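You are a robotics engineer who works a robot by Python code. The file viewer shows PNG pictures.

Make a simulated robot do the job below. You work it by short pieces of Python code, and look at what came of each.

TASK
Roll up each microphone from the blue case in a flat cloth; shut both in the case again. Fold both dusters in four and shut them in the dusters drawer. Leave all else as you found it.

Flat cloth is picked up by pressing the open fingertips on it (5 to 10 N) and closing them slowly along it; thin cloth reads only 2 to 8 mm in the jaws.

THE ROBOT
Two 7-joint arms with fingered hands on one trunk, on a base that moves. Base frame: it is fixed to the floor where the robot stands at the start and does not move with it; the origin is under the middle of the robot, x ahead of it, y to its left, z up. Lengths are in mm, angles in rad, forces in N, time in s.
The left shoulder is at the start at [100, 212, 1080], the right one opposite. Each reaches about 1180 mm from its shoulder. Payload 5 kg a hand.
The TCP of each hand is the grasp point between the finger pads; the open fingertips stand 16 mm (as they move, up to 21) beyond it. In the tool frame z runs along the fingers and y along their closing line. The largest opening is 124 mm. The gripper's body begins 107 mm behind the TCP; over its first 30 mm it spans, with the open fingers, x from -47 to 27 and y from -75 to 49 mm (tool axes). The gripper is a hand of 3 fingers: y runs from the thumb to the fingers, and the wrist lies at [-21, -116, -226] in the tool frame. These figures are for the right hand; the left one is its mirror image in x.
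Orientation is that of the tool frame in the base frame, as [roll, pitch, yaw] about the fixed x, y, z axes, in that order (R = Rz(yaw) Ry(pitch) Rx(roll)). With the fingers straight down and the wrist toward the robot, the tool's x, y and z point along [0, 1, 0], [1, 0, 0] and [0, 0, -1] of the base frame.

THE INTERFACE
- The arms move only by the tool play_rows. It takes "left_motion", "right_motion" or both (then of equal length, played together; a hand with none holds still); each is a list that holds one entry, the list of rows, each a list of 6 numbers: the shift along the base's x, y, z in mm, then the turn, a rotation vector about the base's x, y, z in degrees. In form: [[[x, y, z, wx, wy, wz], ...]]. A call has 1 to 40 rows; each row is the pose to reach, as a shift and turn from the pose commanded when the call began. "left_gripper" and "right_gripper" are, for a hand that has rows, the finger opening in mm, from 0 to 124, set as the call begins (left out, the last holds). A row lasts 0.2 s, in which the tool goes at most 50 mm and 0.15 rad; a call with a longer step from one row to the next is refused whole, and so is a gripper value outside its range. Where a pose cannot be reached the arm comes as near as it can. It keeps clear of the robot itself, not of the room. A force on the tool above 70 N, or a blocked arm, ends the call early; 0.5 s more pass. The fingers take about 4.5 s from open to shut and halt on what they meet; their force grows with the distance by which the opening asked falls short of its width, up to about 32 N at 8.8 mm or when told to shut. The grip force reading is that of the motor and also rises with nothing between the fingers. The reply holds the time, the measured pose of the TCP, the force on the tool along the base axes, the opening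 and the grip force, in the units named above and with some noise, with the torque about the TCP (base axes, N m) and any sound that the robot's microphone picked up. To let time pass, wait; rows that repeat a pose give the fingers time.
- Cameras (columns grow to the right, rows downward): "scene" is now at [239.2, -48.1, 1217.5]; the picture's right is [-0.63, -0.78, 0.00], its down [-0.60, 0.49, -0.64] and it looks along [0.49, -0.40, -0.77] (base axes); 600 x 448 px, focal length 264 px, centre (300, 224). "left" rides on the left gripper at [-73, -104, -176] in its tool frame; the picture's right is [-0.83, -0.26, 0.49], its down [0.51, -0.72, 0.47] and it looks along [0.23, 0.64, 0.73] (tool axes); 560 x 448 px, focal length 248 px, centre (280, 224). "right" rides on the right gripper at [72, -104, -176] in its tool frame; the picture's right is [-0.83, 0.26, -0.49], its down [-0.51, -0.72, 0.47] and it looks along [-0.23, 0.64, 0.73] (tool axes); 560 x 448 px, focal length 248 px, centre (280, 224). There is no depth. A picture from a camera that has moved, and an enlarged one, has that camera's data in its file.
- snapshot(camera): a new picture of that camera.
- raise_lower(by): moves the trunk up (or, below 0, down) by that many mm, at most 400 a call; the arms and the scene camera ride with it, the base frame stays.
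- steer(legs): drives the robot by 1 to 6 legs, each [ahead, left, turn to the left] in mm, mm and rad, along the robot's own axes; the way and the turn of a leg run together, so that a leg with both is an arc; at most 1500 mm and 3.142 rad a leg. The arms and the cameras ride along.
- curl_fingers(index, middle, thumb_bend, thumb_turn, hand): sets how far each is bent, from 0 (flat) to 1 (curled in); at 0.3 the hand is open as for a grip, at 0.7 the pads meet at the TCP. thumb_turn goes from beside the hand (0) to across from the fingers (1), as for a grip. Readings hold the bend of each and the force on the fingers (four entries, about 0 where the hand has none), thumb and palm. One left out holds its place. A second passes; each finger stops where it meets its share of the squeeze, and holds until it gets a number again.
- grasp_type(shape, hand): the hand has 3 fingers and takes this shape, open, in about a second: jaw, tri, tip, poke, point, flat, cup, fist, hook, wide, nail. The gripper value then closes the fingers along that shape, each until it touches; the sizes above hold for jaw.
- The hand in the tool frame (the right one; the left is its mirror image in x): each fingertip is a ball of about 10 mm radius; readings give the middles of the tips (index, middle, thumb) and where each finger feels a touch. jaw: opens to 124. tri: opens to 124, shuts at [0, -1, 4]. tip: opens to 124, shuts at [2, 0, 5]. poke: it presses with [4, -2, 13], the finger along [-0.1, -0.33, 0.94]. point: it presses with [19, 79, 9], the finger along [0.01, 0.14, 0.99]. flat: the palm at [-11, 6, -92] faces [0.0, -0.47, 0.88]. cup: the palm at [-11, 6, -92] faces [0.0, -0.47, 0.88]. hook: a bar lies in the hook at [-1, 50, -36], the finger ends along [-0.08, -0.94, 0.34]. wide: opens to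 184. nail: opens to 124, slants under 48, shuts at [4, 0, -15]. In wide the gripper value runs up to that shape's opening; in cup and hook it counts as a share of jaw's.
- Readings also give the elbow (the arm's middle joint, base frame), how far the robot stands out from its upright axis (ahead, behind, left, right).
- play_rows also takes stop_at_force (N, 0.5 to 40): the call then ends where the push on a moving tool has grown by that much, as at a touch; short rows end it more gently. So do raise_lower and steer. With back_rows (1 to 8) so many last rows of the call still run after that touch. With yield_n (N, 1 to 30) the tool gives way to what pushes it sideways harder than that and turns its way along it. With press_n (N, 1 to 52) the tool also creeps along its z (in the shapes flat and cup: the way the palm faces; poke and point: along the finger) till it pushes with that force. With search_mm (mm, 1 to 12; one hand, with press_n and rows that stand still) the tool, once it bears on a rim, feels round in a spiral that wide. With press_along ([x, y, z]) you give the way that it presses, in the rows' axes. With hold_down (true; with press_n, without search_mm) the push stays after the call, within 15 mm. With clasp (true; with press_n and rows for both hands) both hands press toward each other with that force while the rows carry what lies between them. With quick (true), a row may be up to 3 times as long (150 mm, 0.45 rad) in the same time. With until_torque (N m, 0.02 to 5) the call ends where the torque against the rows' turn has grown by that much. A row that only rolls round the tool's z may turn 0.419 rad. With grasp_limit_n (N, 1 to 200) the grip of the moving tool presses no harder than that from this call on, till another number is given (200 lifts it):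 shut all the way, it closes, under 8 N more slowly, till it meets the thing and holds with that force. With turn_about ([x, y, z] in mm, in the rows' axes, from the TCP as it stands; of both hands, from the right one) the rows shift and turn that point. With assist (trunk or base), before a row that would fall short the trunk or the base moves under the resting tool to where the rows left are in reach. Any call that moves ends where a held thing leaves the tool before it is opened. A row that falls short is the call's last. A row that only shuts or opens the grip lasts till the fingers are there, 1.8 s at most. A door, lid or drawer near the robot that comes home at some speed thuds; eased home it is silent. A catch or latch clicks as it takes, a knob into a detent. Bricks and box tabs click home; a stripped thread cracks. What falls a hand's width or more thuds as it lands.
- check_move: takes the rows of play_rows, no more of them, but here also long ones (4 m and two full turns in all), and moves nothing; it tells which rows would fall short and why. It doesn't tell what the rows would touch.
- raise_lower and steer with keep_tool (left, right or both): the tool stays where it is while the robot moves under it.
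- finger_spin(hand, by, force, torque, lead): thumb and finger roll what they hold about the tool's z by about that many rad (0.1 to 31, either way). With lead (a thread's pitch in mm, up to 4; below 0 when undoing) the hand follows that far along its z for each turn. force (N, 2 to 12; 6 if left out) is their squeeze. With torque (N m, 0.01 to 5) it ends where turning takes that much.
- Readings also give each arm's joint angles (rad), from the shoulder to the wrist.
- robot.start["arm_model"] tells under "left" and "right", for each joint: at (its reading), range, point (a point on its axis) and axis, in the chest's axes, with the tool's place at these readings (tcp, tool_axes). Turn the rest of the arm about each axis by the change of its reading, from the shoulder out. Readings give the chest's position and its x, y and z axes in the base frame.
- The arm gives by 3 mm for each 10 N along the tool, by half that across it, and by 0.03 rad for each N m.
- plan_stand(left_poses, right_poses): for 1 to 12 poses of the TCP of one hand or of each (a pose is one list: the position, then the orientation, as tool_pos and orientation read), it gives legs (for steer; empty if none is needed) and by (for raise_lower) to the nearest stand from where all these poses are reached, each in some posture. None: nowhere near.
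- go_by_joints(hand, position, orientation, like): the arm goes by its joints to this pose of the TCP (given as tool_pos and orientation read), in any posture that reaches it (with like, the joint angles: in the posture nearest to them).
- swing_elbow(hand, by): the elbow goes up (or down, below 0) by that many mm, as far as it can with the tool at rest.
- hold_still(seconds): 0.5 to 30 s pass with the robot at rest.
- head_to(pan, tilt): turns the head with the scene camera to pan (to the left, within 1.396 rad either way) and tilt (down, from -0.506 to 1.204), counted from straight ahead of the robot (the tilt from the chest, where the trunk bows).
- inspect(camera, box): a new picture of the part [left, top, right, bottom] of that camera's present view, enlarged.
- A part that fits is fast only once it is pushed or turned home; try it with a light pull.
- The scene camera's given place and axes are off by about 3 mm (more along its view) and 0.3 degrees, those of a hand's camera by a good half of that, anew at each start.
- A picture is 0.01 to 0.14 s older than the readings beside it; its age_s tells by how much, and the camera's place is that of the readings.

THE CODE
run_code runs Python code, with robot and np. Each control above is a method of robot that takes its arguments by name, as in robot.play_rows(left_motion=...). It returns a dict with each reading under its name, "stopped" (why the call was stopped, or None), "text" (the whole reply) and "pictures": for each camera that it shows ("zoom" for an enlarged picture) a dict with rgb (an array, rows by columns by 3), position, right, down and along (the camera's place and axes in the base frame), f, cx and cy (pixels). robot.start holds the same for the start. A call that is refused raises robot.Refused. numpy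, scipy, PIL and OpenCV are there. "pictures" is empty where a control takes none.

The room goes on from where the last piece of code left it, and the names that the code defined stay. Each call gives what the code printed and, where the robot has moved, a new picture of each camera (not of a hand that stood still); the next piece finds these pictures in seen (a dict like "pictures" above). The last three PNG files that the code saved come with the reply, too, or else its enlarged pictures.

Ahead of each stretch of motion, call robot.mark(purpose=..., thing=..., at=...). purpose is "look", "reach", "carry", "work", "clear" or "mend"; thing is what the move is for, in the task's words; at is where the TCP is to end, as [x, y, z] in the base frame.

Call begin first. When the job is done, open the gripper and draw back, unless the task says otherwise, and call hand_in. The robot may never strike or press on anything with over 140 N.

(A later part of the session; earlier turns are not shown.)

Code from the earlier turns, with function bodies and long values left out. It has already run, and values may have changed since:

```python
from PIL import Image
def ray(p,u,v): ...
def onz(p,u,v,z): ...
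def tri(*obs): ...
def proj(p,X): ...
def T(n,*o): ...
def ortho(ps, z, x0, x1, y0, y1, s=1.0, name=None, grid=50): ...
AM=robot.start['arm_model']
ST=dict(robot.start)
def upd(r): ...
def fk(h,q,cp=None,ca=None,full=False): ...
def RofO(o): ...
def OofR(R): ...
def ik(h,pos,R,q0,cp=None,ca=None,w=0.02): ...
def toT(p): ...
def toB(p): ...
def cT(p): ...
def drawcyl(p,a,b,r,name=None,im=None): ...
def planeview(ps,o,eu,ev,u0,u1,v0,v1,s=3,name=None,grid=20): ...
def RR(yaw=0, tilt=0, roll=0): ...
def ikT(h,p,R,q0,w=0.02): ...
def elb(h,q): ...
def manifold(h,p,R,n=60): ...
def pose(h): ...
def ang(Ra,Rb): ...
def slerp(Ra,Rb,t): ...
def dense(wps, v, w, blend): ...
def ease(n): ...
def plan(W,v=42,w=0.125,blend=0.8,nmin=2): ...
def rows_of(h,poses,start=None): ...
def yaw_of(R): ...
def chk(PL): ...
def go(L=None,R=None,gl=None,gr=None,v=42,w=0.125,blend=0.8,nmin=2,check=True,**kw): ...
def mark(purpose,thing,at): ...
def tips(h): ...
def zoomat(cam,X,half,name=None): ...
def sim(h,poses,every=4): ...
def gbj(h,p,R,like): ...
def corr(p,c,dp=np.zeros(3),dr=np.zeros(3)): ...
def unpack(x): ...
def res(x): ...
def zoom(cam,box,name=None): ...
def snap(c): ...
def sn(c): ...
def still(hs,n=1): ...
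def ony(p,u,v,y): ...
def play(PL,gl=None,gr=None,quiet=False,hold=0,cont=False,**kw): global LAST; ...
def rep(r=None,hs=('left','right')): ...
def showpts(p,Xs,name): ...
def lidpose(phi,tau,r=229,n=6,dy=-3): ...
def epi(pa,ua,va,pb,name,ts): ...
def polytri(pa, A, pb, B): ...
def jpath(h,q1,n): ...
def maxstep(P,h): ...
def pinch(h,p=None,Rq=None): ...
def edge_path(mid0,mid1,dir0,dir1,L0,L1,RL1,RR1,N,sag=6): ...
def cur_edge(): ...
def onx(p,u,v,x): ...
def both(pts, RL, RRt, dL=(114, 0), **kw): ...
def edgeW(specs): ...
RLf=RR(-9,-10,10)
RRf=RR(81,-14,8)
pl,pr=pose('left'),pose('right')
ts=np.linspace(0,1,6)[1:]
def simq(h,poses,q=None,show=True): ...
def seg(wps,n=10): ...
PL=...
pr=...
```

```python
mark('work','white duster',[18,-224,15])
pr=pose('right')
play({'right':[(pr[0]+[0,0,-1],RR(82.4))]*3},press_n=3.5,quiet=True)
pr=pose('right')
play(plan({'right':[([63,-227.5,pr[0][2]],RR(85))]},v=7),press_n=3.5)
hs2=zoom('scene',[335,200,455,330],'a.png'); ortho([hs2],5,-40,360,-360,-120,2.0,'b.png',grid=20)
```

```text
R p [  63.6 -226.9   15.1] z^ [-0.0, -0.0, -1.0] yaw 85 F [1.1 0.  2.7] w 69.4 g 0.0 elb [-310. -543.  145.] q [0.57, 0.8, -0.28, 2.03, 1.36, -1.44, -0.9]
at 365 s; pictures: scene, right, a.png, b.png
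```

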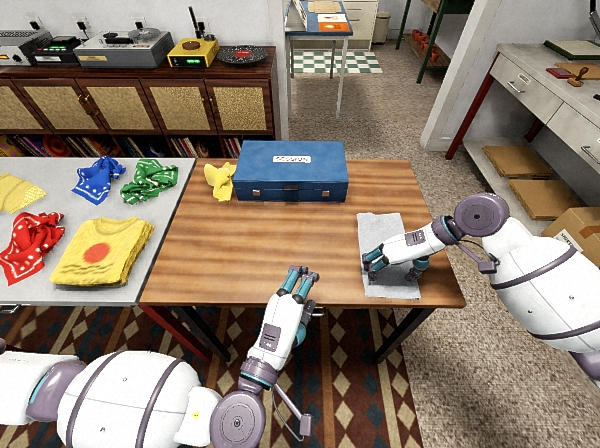

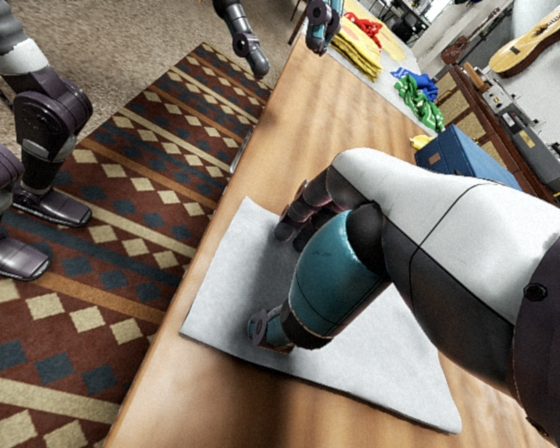

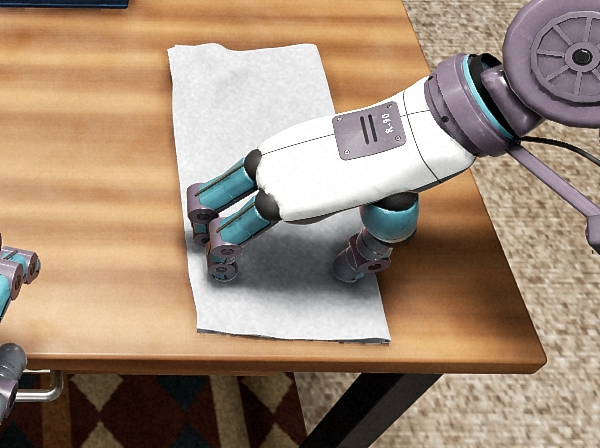

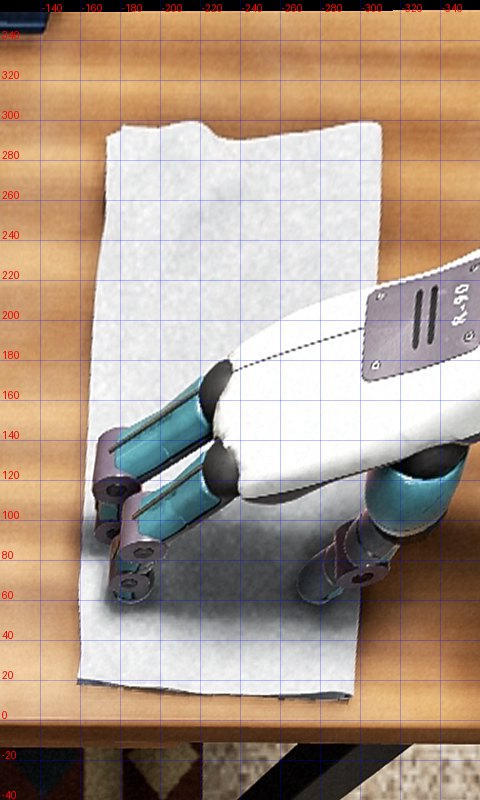

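```python
pr=pose('right')
play(plan({'right':[([17,-225,pr[0][2]],RR(88.5))]},v=8),press_n=3.5)
hs2=zoom('scene',[335,210,455,340],'a.png'); ortho([hs2],5,-60,300,-360,-120,2.0,'b.png',grid=20); hl=zoomat('left',[-10,-220,0],70,'c.png')
```

```text
R p [  16.3 -225.4   15.1] z^ [-0.0, 0.0, -1.0] yaw 89 F [ 0.6 -0.2  4.1] w 69.1 g 0.1 elb [-341. -560.  156.] q [0.48, 0.85, -0.26, 2.12, 1.39, -1.43, -0.93]
at 367 s; pictures: scene, right, a.png, b.png, c.png
```

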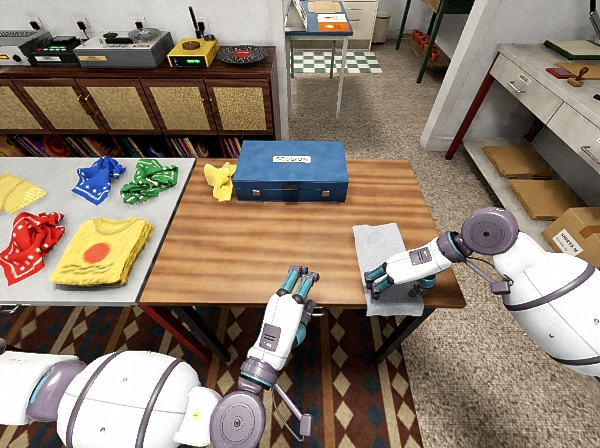

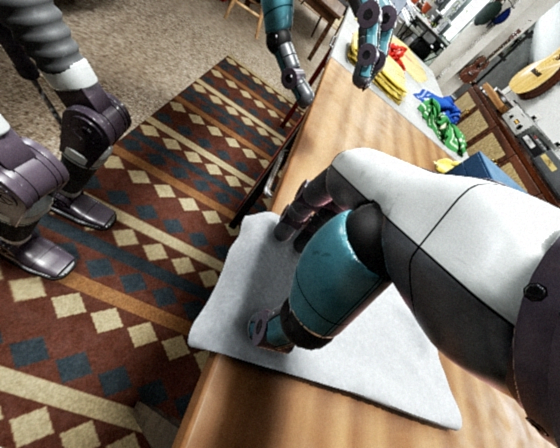

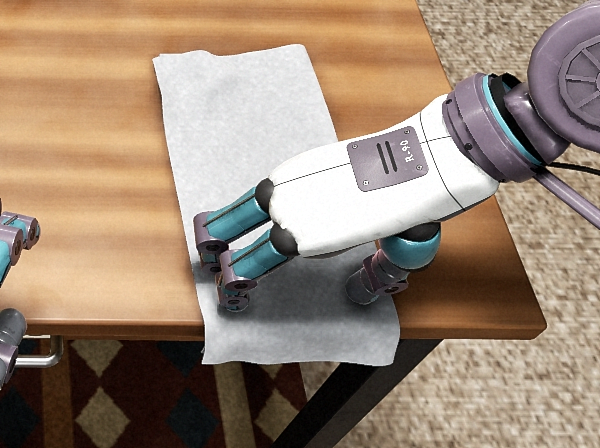

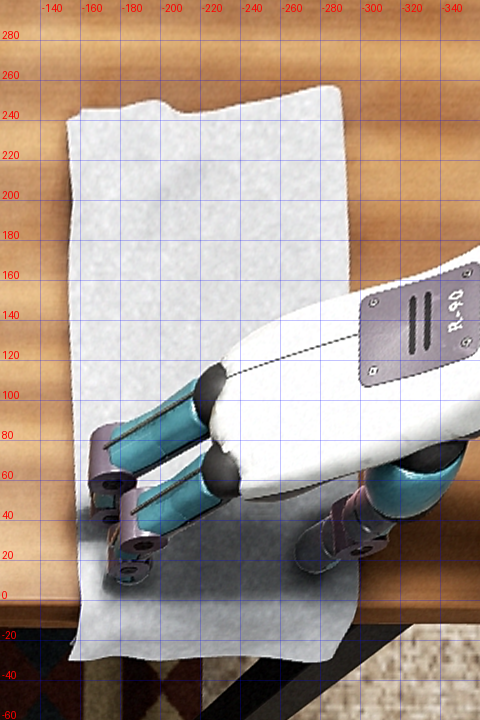

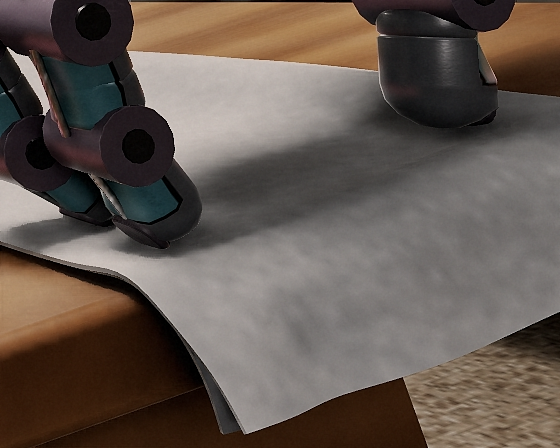

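```python
hr=zoom('right',[165,195,345,370],'a.png'); hs3=zoom('scene',[350,275,450,350],'b.png'); hl=zoomat('left',[-10,-225,-10],110,'c.png')
```

```text
at 367 s; pictures: a.png, b.png, c.png
```

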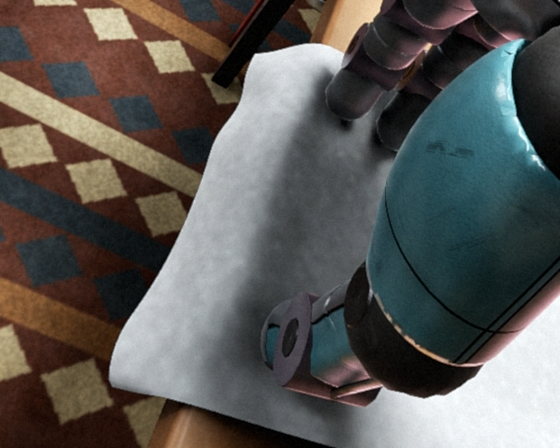

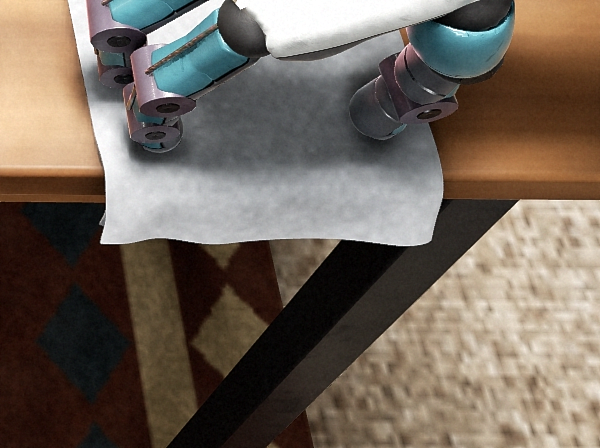

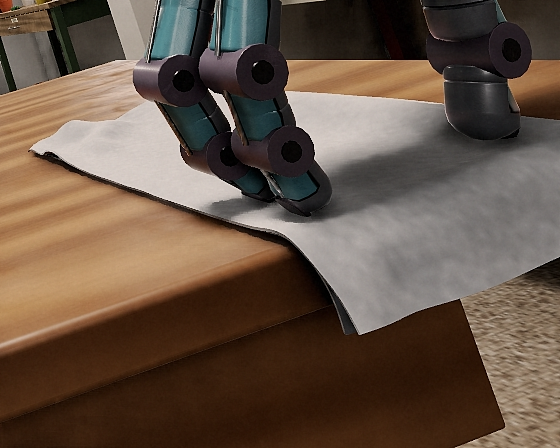

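```python
print('top L',tri((hs3,100,244),(hl,358,334),(hr,251,56)))
print('low L',tri((hs3,99,224),(hl,343,333)))
print('R',tri((hs3,430,243),(hr,111,386)))
print('edge',polytri(hs3,[(140,241),(185,242),(215,244),(270,240),(330,239),(390,245)],hr,np.array([(251,56),(238,105),(212,145),(197,200),(160,275),(120,335),(111,386)])))
print('table edge top',polytri(hl,[(20,347),(150,296),(270,249)],hs3,np.array([(-400,172),(100,172)])))
print('table edge bottom',polytri(hl,[(20,418),(150,366),(300,312)],hs3,np.array([(-400,203),(100,202)])))
```

```text
top L (array([ -23.9, -159. ,  -20.9]), array([3. , 1.6, 2.6]))
low L (array([  -9.2, -163.7,  -29.5]), array([0.2, 0.2]))
R (array([ -23.2, -294.3,  -14. ]), array([0.4, 0.4]))
edge [[ -27.8 -172.6   -2.9    2.5]
 [ -25.1 -192.    -7.6    0. ]
 [ -26.3 -203.6   -6.4    0. ]
 [ -29.4 -221.5    6.4    0. ]
 [ -25.2 -249.4   -3.4    0. ]
 [ -27.1 -273.5   -4.8    0. ]]
table edge top [[   3.   -55.9   -5.5    0.1]
 [   1.8 -105.3   -2.7    1.3]
 [   0.9 -153.7   -0.4    1. ]]
table edge bottom [[  -2.3  -48.9  -24.4    1.7]
 [  -3.2  -96.2  -22.     0.4]
 [  -2.1 -156.4  -22.8    1.3]]
at 367 s; pictures: none, as the robot has not moved
```

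```python
RLg=RR(0,62,-28); RRg=RR(0,62,28)
def by_thumb(th,Rq,w): return np.array(th,float)-Rq@np.array([0,-(w/2+11),3.3])
pL=by_thumb([-62,-188,-42],RLg,60); pR=by_thumb([-62,-272,-42],RRg,60); print(pL,pR)
PL=plan({'left':[([-45,-90,40],RR(0,60,-28)),(pL,RLg)],'right':[([16,-226,45],RR(86)),([-25,-275,65],RR(45,30,12)),([-55,-282,15],RR(5,58,26)),(pR,RRg)]},v=34,w=0.13,blend=1.2)
simq('left',PL['left']);simq('right',PL['right'])
if chk(PL):
    mark('reach','white duster',pR)
    play(PL,gl=60,gr=60,cont=True)
    hl=zoom('left',[220,170,440,346],'a.png'); hr=zoom('right',[120,170,340,346],'b.png'); hs3=zoom('scene',[345,270,445,345],'c.png')
```

```text
[ -45.3 -186.5   -4.4] [ -45.3 -273.5   -4.4]
left [ -45. -186.   -4.] [0.92, 0.38, -1.85, 1.93, -1.4, -1.43, 1.97] [-187.  364.   74.] margin 0.17 err 0.000
right [ -45. -274.   -4.] [-0.16, -0.14, 0.56, 2.03, 2.07, -1.0, -1.6] [-631. -159.   60.] margin 0.26 err 0.000
16 rows: every row is in reach
L p [ -44.8 -186.3   -4.7] z^ [0.78, -0.47, -0.41] yaw 0 F [0.4 0.  0.1] w 56.4 g 0.1 elb [-187.  365.   75.] q [0.92, 0.39, -1.85, 1.93, -1.4, -1.42, 1.98]
R p [ -45.1 -273.3   -5.1] z^ [0.78, 0.47, -0.42] yaw 1 F [-0.1 -0.8 -0.5] w 58.9 g 0.1 elb [-665. -235.   79.] q [-0.25, 0.02, 0.43, 2.03, 2.25, -0.83, -1.73]
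at 371 s; pictures: scene, right, left, a.png, b.png, c.png
```

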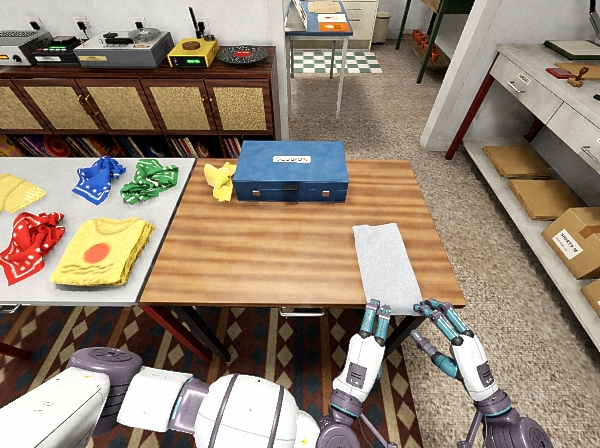

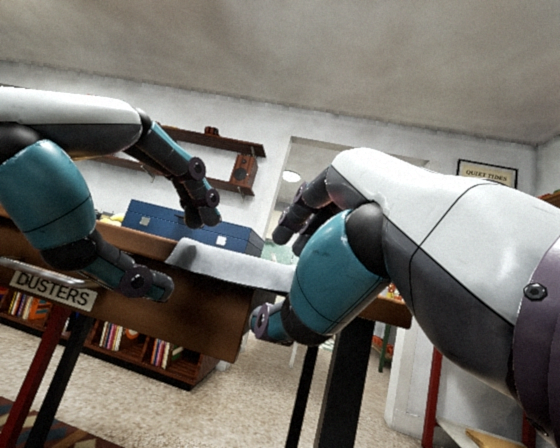

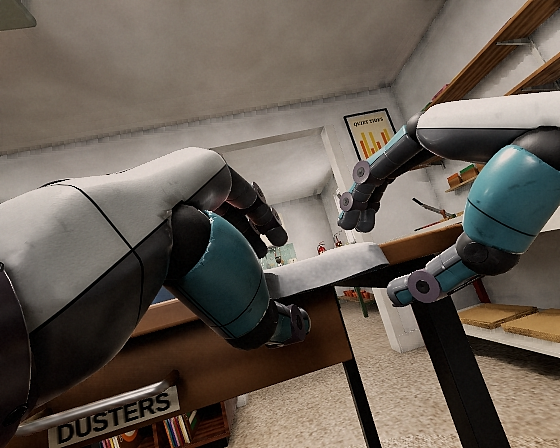

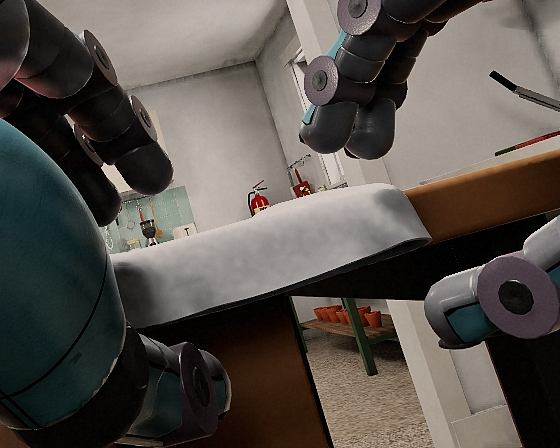

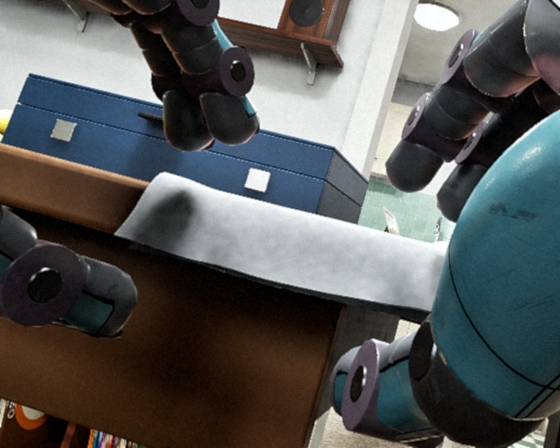

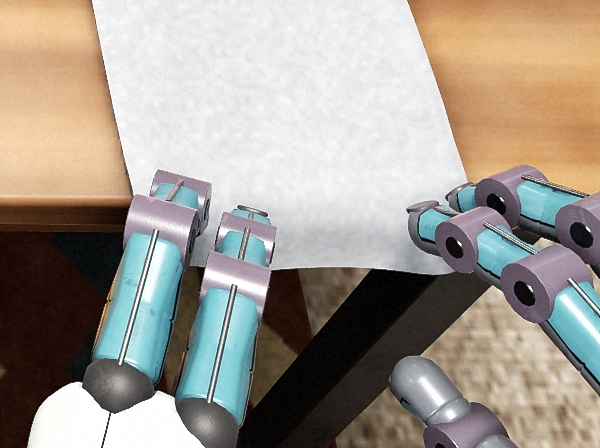

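```python
sl,sr=snap('left'),snap('right')
print('drawer BR',tri((sl,352,359),(sr,236,363)))
print('flap edge',polytri(hl,[(140,328),(200,312),(260,296),(320,277),(380,253),(428,238)],hr,np.array([(115,235),(160,249),(215,266),(270,281),(340,298),(430,312)])))
print('flap edge s',polytri(hl,[(200,312),(260,296),(320,277),(380,253),(428,238)],hs3,np.array([(130,268),(200,268),(300,268),(380,269),(440,275),(465,270)])))
print('top edge',polytri(hl,[(410,190),(480,170),(550,150)],hs3,np.array([(470,195),(900,200)])))
print(tips('left'),tips('right'))
zd=zoom('left',[20,360,200,448],'a.png'); zd2=zoom('right',[0,240,130,344],'b.png')
```

```text
drawer BR (array([  29.9, -245.5, -108.4]), array([2.6, 2.6]))
flap edge [[  30.7 -180.1  -27.3    4.1]
 [ -20.3 -200.2  -24.1    4. ]
 [ -56.9 -214.6  -21.8    3.9]
 [ -84.6 -225.6  -19.6    3. ]
 [ -87.3 -243.2  -18.4    1.2]
 [-105.  -248.5  -17.2    0.9]]
flap edge s [[ -16.4 -200.6  -26.4    0.3]
 [ -16.3 -224.6  -26.5    0.1]
 [ -16.8 -249.3  -25.6    0.1]
 [ -18.9 -274.4  -22.7    0.1]
 [ -19.7 -294.8  -21.9    0. ]]
top edge [[   5.2 -308.    -1.5    0.5]
 [   4.3 -341.4   -0.9    0.8]
 [   3.7 -376.9   -0.     0.6]]
[[ -25.7 -196.6   29.8]
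 [ -16.1 -174.4   24.2]
 [ -60.7 -189.1  -41.7]] [[ -25.8 -263.9   30.4]
 [ -16.  -284.8   24.3]
 [ -61.1 -271.6  -43. ]]
at 371 s; pictures: a.png, b.png
```

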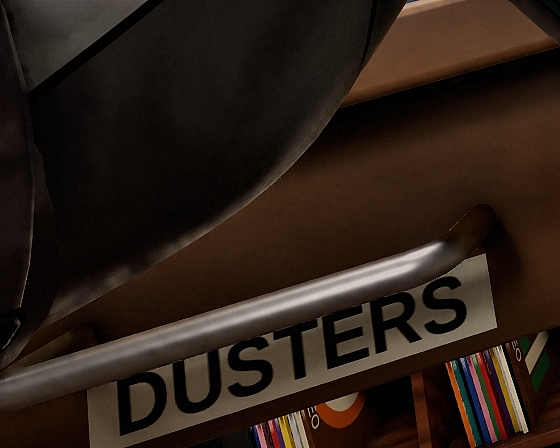

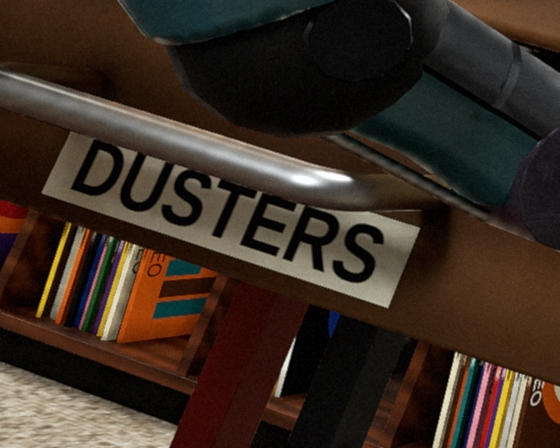

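```python
thp=[(-30,-42),(0,-41),(-1,-37.5),(-8,-33),(-13,-26),(-16,-16),(-18,-6)]
mark('reach','white duster',by_thumb([-18,-278,-6],RRg,59))
go(L=[(by_thumb([x,-180,z],RLg,57),RLg) for x,z in thp[:2]],R=[(by_thumb([x-2,-277,z+1],RRg,59),RRg) for x,z in thp[:2]],v=16,quiet=True)
go(L=[(by_thumb([x,-180,z],RLg,57),RLg) for x,z in thp[2:]],R=[(by_thumb([x-2,-277,z+1],RRg,59),RRg) for x,z in thp[2:]],v=5,blend=0.5)
hl=zoom('left',[250,200,430,344],'a.png'); hr=zoom('right',[130,200,310,344],'b.png'); hs3=zoom('scene',[345,270,445,345],'c.png')
```

```text
L p [  -1.4 -178.7   30.6] z^ [0.78, -0.47, -0.41] yaw 0 F [0.4 0.2 0. ] w 56.6 g 0.0 elb [-163.  379.   94.] q [0.99, 0.42, -1.8, 1.99, -1.32, -1.38, 1.95]
R p [  -3.5 -278.7   32.5] z^ [0.78, 0.47, -0.41] yaw -0 F [-0.3 -1.2 -0.6] w 60.2 g 0.1 elb [-648. -284.   74.] q [-0.21, 0.13, 0.37, 2.08, 2.28, -0.68, -1.68]
at 376 s; pictures: scene, right, left, a.png, b.png, c.png
```

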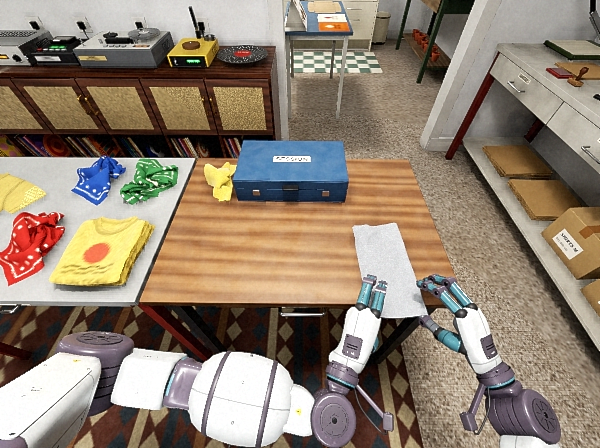

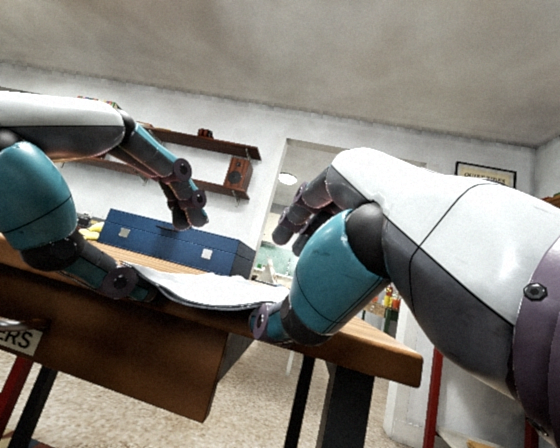

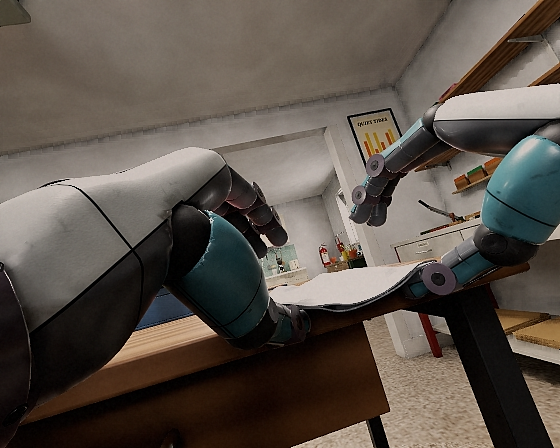

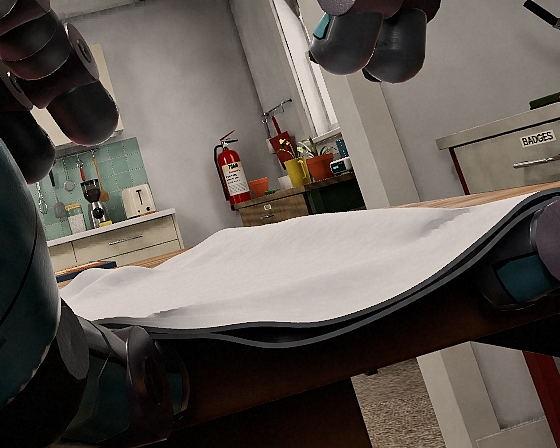

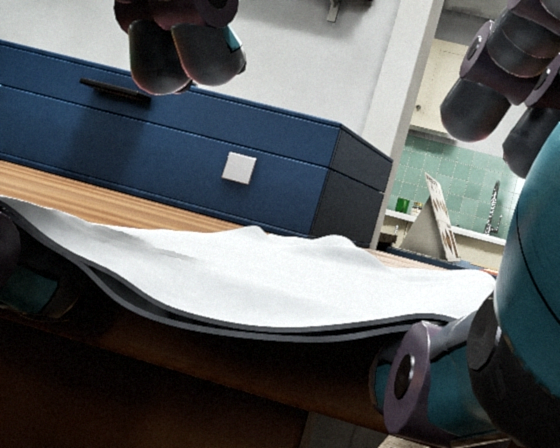

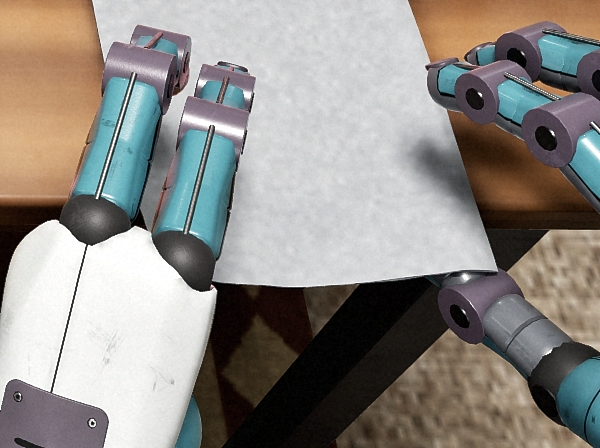

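```python
for h in ['left','right']:
    p,R=pose(h); print(h,np.round(p,1),np.round(tips(h),1))
print(ST.keys())
```

```text
left [  -1.4 -178.7   30.6] [[  17.6 -189.    65.1]
 [  27.2 -166.7   59.5]
 [ -17.6 -181.1   -7.6]]
right [  -3.5 -278.7   32.5] [[  15.6 -269.6   68.3]
 [  25.3 -290.6   62.1]
 [ -19.3 -276.5   -5.5]]
dict_keys(['stopped', 'text', 'clock', 'left_tool_pos', 'left_orientation', 'left_force', 'left_moment', 'left_width', 'left_finger_force', 'left_shape', 'left_bend', 'left_finger forces', 'left_fingertips', 'left_joint angles', 'left_elbow', 'right_tool_pos', 'right_orientation', 'right_force', 'right_moment', 'right_width', 'right_finger_force', 'right_shape', 'right_bend', 'right_finger forces', 'right_fingertips', 'right_joint angles', 'right_elbow', 'trunk travel left (down, up)', 'robot x, y, heading', 'stands out', 'chest position', 'chest axes', 'head pan, tilt', 'pictures', 'arm_model', "left joints allow a turn about the tool's z of", "right joints allow a turn about the tool's z of", 'right_touch', 'left_mean force', 'left_touch', 'right_mean force', 'stopped in row 9 (right hand)', 'stopped in row 4 (left hand)', 'stopped in row 9 (left hand)', 'stopped in row 10 (left hand)', 'stopped in row 5 (left hand)', 'stopped in row 6 (left hand)', 'stopped in row 7 (right hand)', 'stopped in row 4 (right hand)', 'heard', 'stopped in row 15 (left hand)'])
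at 376 s; pictures: none, as the robot has not moved
```

```python
s=snap('scene'); Image.fromarray(s['rgb']).resize((1200,896),Image.BICUBIC).save('s.png')
a=snap('left'); b=snap('right')
Image.fromarray(np.hstack([a['rgb'],b['rgb']])).resize((1680,672),Image.BICUBIC).save('h.png')
z=zoomat('scene',np.array([80,-230,0.]),110,'z.png')
```

```text
at 376 s; pictures: s.png, h.png, z.png
```

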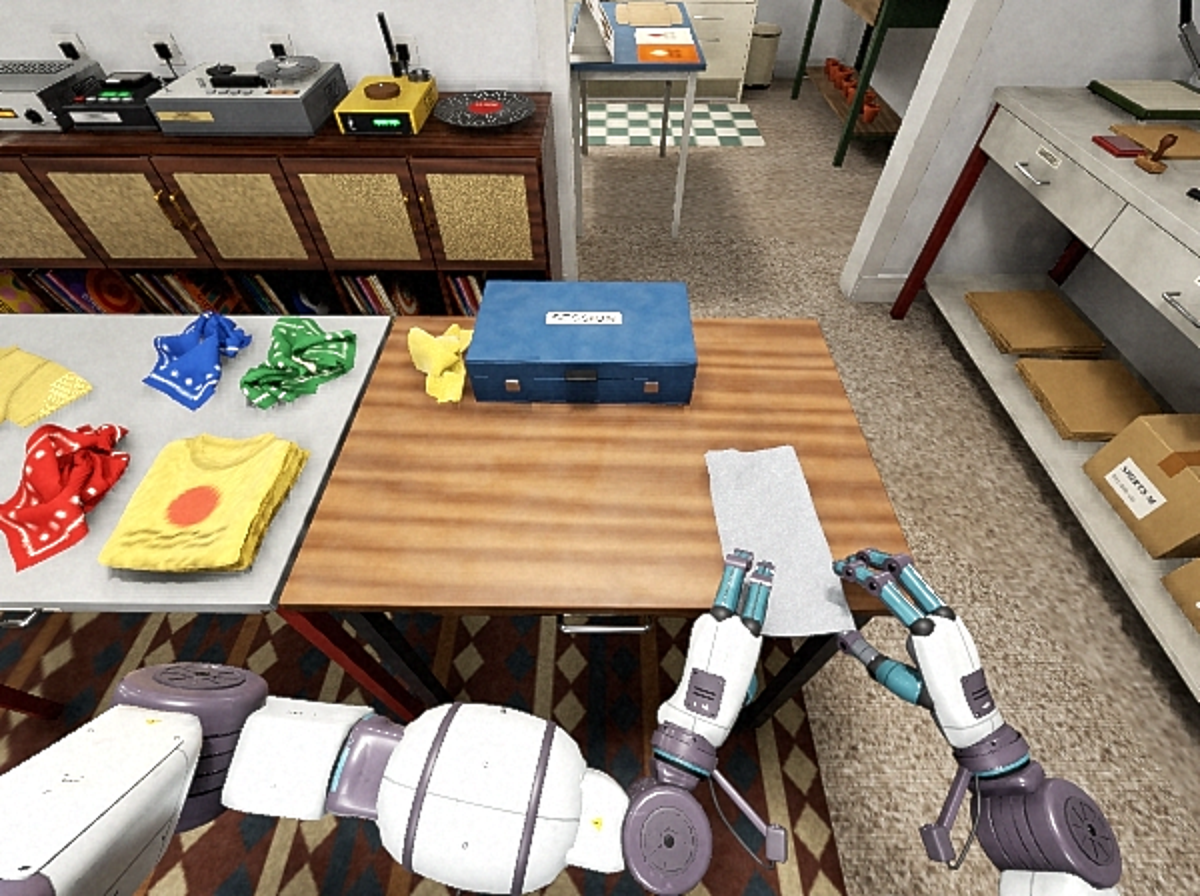

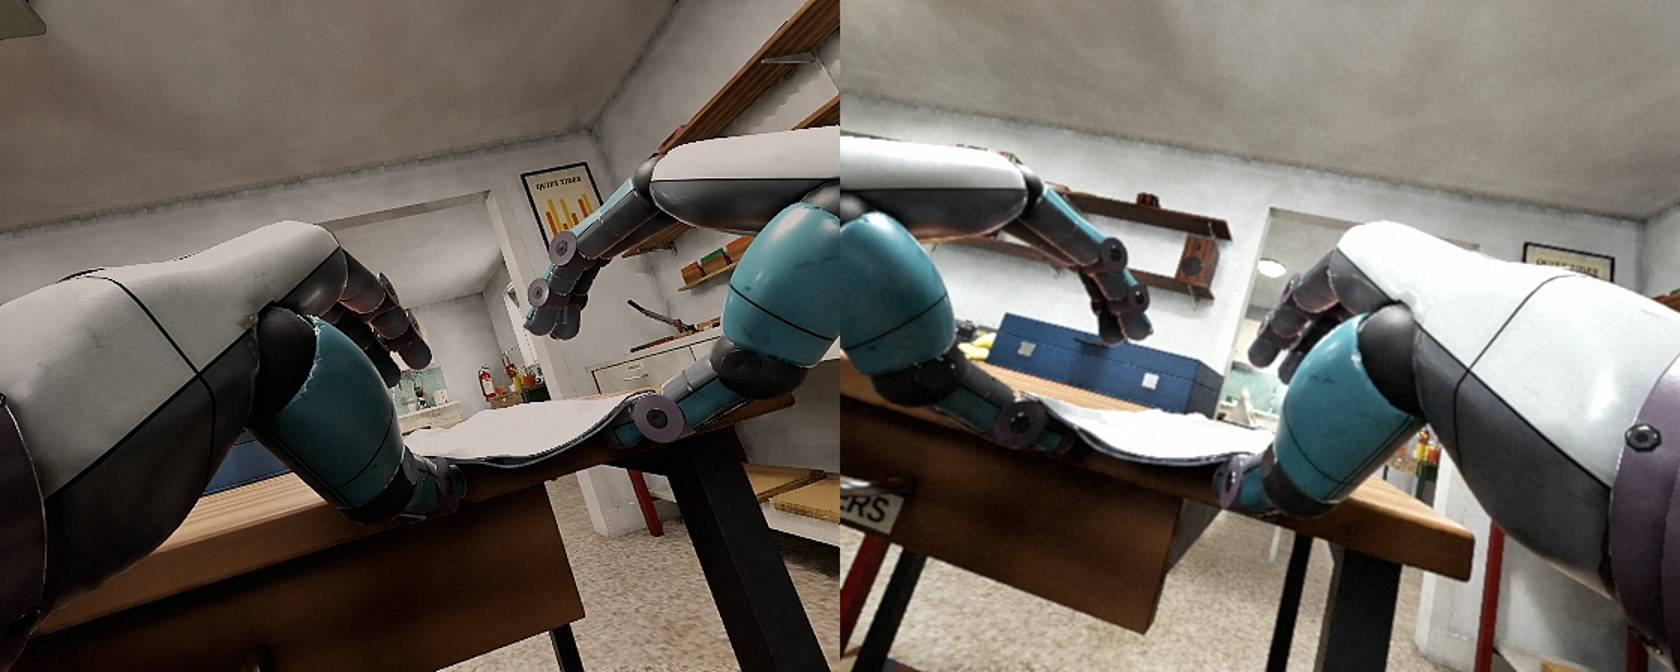

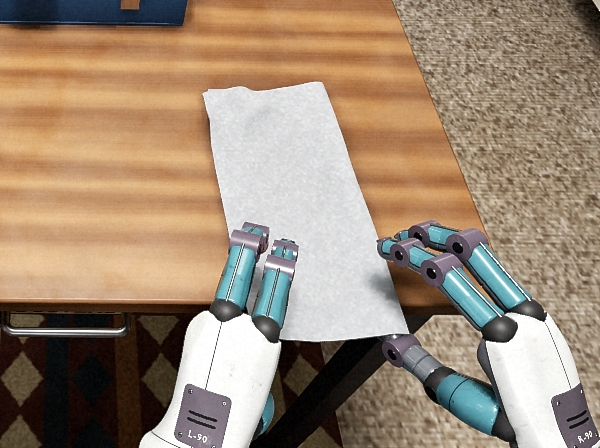

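```python
thL=np.array([-18,-180,-6.]); thR=np.array([-20,-277,-5.])
eL=np.array([-18.5,-180,2.]); eR=np.array([-19,-277,2.])
N=12
PL={'left':[],'right':[]}
for i in range(1,N+1):
    t=min(1,i/11); w=60*(1-t)
    PL['left'].append((by_thumb(thL+(eL-thL)*t,RLg,w),RLg)); PL['right'].append((by_thumb(thR+(eR-thR)*t,RRg,w),RRg))
print(PL['left'][0][0],PL['left'][-1][0],PL['right'][0][0],PL['right'][-1][0])
mark('reach','white duster',PL['right'][-1][0])
play(PL,0,0,hold=2,grasp_limit_n=20)
for h in PL: print(np.round(tips(h),1))
a=snap('left'); b=snap('right')
Image.fromarray(np.hstack([a['rgb'],b['rgb']])).resize((1680,672),Image.BICUBIC).save('h.png')
z=zoomat('scene',np.array([80,-230,0.]),110,'z.png')
```

```text
[  -2.7 -178.5   29.9] [ -15.9 -178.5   13.1] [  -4.5 -278.5   30.8] [ -16.4 -278.5   13.1]
L p [ -16.5 -178.5   13.4] z^ [0.78, -0.47, -0.42] yaw -1 F [0.5 0.3 3.4] w 0.0 g 20.6 elb [-172.  376.   88.] q [0.97, 0.41, -1.82, 1.96, -1.36, -1.39, 1.96]
R p [ -16.4 -278.3   13.2] z^ [0.78, 0.47, -0.42] yaw -0 F [ 0.4 -0.9  2.3] w 0.0 g 20.0 elb [-655. -270.   75.] q [-0.22, 0.1, 0.38, 2.05, 2.29, -0.73, -1.72]
[[ -10.7 -185.6   16.9]
 [  -4.6 -166.4   10.8]
 [ -16.8 -178.6    1.3]]
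[[ -10.7 -270.2   17.3]
 [  -5.5 -290.    10.4]
 [ -18.2 -277.4    2. ]]
at 380 s; pictures: scene, right, left, h.png, z.png
```

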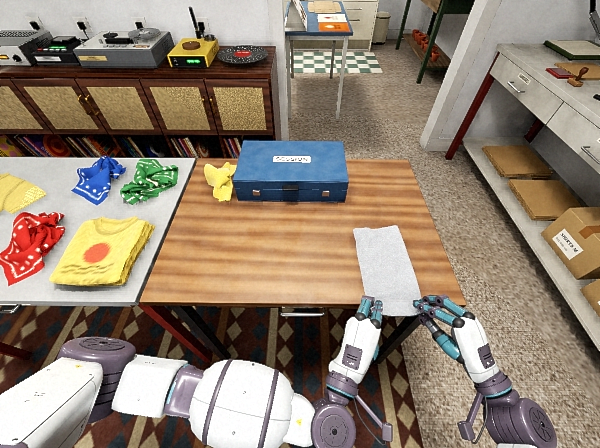

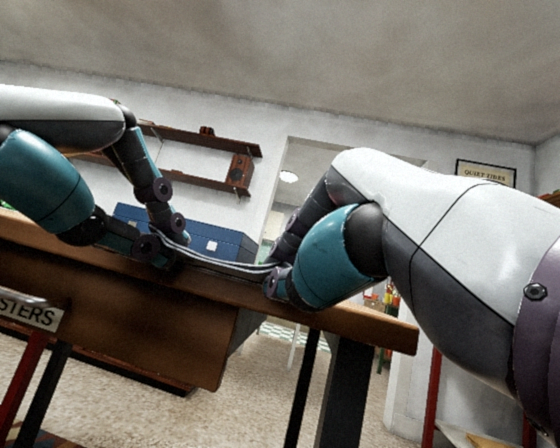

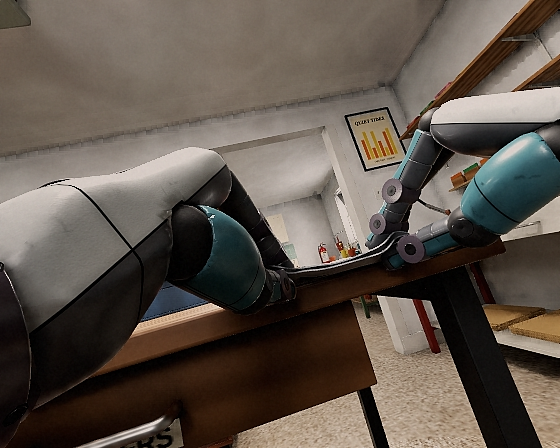

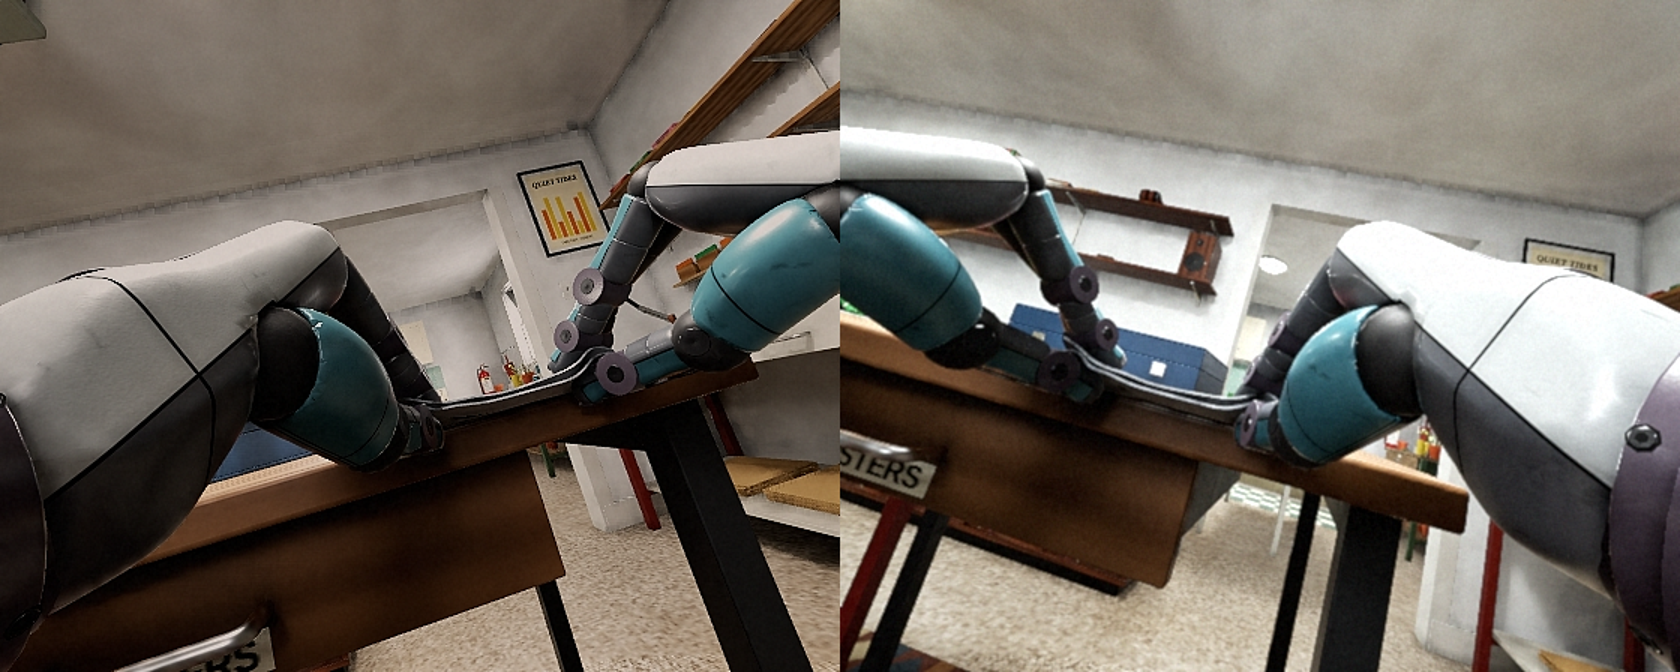

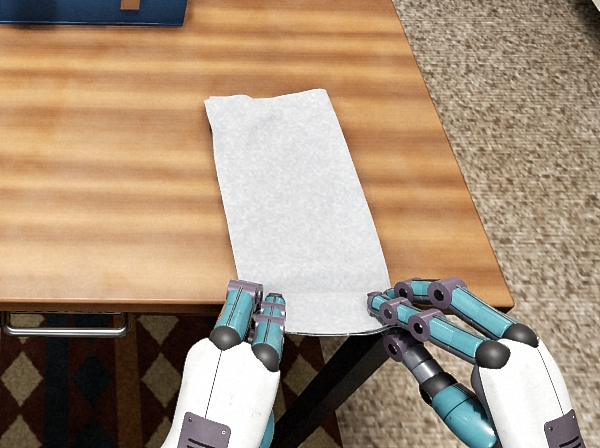

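```python
z=zoomat('scene',np.array([110,-230,0.]),90,'z.png')
ortho(z,6,-60,300,-400,-80,2.5,'o.png',grid=20)
```

```text
at 383 s; pictures: z.png, o.png
```

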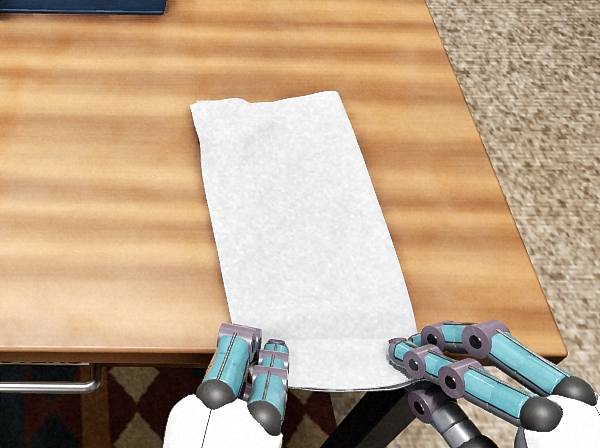

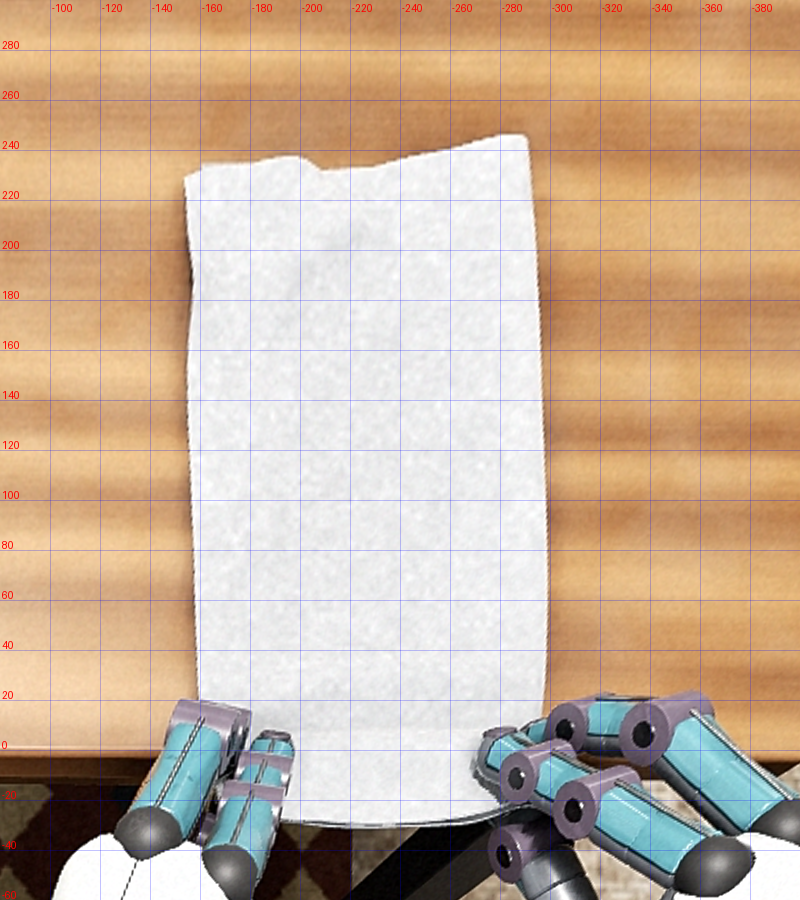

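```python
def arcfold(c,rad,a0,a1,YL,YR,tilts,N,dxl=0,dxr=0,roll=28):
    PL={'left':[],'right':[]}
    for t in ease(N)[0]:
        a=np.radians(a0+(a1-a0)*t); r=np.interp(t,*rad); tl=np.interp(t,*tilts)
        x=c[0]-r*np.cos(a); zz=c[1]+r*np.sin(a)
        for h,Y,dx,rl in(('left',YL,dxl,-roll),('right',YR,dxr,roll)):
            Rq=RR(0,tl,rl); pp=np.array([x+dx*t,Y[0]+(Y[1]-Y[0])*t,zz]); PL[h].append((pp-4.5*Rq[:,2],Rq))
    return PL
PL=arcfold((104,5),([0,.15,.5,1],[117,113,111,116]),3.2,160,(-180.6,-175),(-276.2,-271),([0,.5,1],[62,20,-22]),17,-3,4)
for h in PL:
    print([tuple(np.round(p).astype(int)) for p,_ in PL[h]][::2]); simq(h,PL[h])
print(maxstep(PL) if 'maxstep' in globals() else '')
print(robot.check_move(**{h+'_motion':[rows_of(h,PL[h])] for h in PL})['text'])
```

```text
[(np.int64(-15), np.int64(-178), np.int64(19)), (np.int64(-3), np.int64(-178), np.int64(54)), (np.int64(21), np.int64(-177), np.int64(88)), (np.int64(55), np.int64(-176), np.int64(110)), (np.int64(95), np.int64(-176), np.int64(120)), (np.int64(136), np.int64(-175), np.int64(116)), (np.int64(173), np.int64(-174), np.int64(98)), (np.int64(202), np.int64(-173), np.int64(67)), (np.int64(211), np.int64(-173), np.int64(48))]
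left [ 211. -173.   48.] [1.32, 0.33, -1.17, 1.68, 0.84, -1.28, 1.41] [-28. 340. 203.] margin 0.24 err 0.000
[(np.int64(-15), np.int64(-278), np.int64(19)), (np.int64(-2), np.int64(-278), np.int64(54)), (np.int64(23), np.int64(-277), np.int64(88)), (np.int64(58), np.int64(-276), np.int64(110)), (np.int64(99), np.int64(-276), np.int64(120)), (np.int64(141), np.int64(-275), np.int64(116)), (np.int64(179), np.int64(-274), np.int64(98)), (np.int64(208), np.int64(-273), np.int64(67)), (np.int64(218), np.int64(-273), np.int64(48))]
right [ 218. -273.   48.] [-0.66, 2.43, 0.26, 1.75, 2.85, -0.21, -0.02] [ -57. -511.  622.] margin 0.01 err 0.001
Traceback (most recent call last):
  File "code135", line 12, in <module>
    print(maxstep(PL) if 'maxstep' in globals() else '')
          ~~~~~~~^^^^
TypeError: maxstep() missing 1 required positional argument: 'h'
at 383 s; pictures: none, as the robot has not moved
```

```python
print(np.round(AM['right']['range'],2).tolist())
sim('right',PL['right'],1)
print(robot.check_move(**{h+'_motion':[rows_of(h,PL[h])] for h in PL})['text'])
```

```text
[[-1.15, 2.97], [-0.4, 2.57], [-2.57, 2.57], [0.03, 2.51], [-2.86, 2.86], [-2.01, 2.01], [-3.0, 3.0]]
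0 [ -15.4 -278.2   18.8] [-0.24, 0.12, 0.37, 2.07, 2.27, -0.69, -1.68] [-657. -281.   79.] 0.0
1 [ -11.  -278.    34.4] [-0.27, 0.21, 0.34, 2.14, 2.22, -0.56, -1.56] [-665. -321.   94.] 0.0
2 [  -2.1 -277.6   53.8] [-0.31, 0.39, 0.28, 2.22, 2.17, -0.35, -1.39] [-663. -401.  125.] 0.0
3 [   9.2 -277.3   71.7] [-0.36, 0.66, 0.2, 2.29, 2.21, -0.09, -1.27] [-632. -509.  184.] 0.0
4 [  23.1 -276.9   87.5] [-0.38, 0.93, 0.16, 2.33, 2.35, 0.13, -1.22] [-573. -596.  254.] 0.0
5 [  39.6 -276.6  100.5] [-0.38, 1.15, 0.14, 2.36, 2.51, 0.28, -1.18] [-508. -648.  318.] 0.0
6 [  58.2 -276.2  110.4] [-0.36, 1.34, 0.13, 2.36, 2.67, 0.36, -1.13] [-445. -675.  377.] 0.0
7 [  78.1 -275.9  116.7] [-0.38, 1.58, 0.13, 2.35, 2.68, 0.43, -0.91] [-367. -686.  457.] 0.001
8 [  98.8 -275.5  120. ] [-0.4, 1.73, 0.17, 2.31, 2.81, 0.42, -0.84] [-314. -679.  507.] 0.0
9 [ 119.8 -275.2  120. ] [-0.39, 1.9, 0.15, 2.26, 2.85, 0.39, -0.68] [-257. -658.  563.] 0.0
10 [ 140.6 -274.8  116.3] [-0.41, 2.06, 0.14, 2.19, 2.85, 0.33, -0.5] [-206. -627.  608.] 0.0
11 [ 160.4 -274.5  108.9] [-0.44, 2.18, 0.15, 2.12, 2.85, 0.24, -0.35] [-166. -596.  634.] 0.0
12 [ 178.7 -274.2   98. ] [-0.48, 2.27, 0.17, 2.03, 2.85, 0.14, -0.24] [-133. -569.  646.] 0.0
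13 [ 194.9 -273.8   84. ] [-0.53, 2.34, 0.19, 1.94, 2.85, 0.03, -0.15] [-104. -546.  646.] 0.0
14 [ 208.3 -273.5   67.3] [-0.6, 2.39, 0.22, 1.84, 2.85, -0.09, -0.08] [ -79. -527.  637.] 0.0
15 [ 216.3 -273.2   53.3] [-0.65, 2.42, 0.25, 1.77, 2.85, -0.18, -0.03] [ -63. -515.  627.] 0.0
16 [ 218.5 -273.1   48.4] [-0.66, 2.43, 0.26, 1.75, 2.85, -0.21, -0.02] [ -57. -511.  622.] 0.0
every row is in reach
left fingertips at the last pose, as now bent (base frame): [[729.0, -575.0, 844.0], [725.0, -556.0, 837.0], [713.0, -567.0, 849.0]]
right fingertips at the last pose, as now bent (base frame): [[727.0, -661.0, 845.0], [718.0, -680.0, 838.0], [710.0, -666.0, 850.0]]
at 383 s; pictures: scene
```

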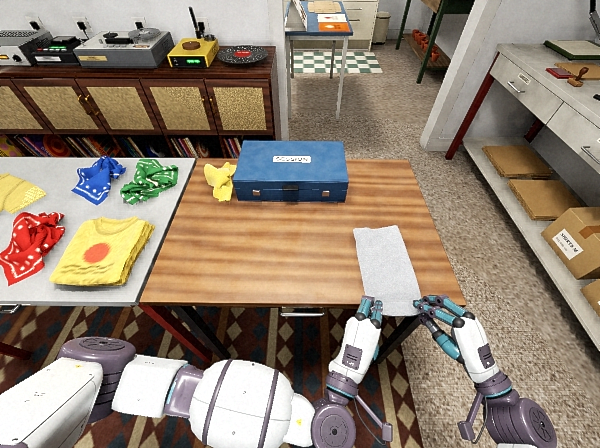

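```python
s=snap('scene'); print('bench foot',onz(s,447,158,-802), onz(s,600,300,-802))
PL=arcfold((104,5),([0,.15,.5,1],[117,113,111,116]),3.2,160,(-180.6,-175),(-276.2,-271),([0,.5,1],[62,20,-22]),20,-3,4)
mark('work','white duster',PL['right'][-1][0])
play(PL,cont=True)
z=zoomat('scene',np.array([150,-230,0.]),80,'z.png')
a=snap('left'); b=snap('right')
Image.fromarray(np.hstack([a['rgb'],b['rgb']])).resize((1680,672),Image.BICUBIC).save('h.png')
```

```text
bench foot [ 1683.  -1293.5  -802. ] [  366.1 -1698.2  -802. ]
L p [ 211.9 -172.7   47.7] z^ [-0.33, -0.47, -0.82] yaw 0 F [0.1 0.7 0.5] w 0.0 g 19.8 elb [-28. 339. 201.] q [1.32, 0.33, -1.16, 1.68, 0.83, -1.29, 1.41]
R p [ 218.9 -273.2   47.5] z^ [-0.33, 0.47, -0.82] yaw 0 F [ 0.2  0.1 -0.1] w 0.0 g 20.4 elb [ -66. -526.  610.] q [-0.68, 2.39, 0.31, 1.75, 2.62, -0.22, 0.18]
at 388 s; pictures: scene, right, left, z.png, h.png
```

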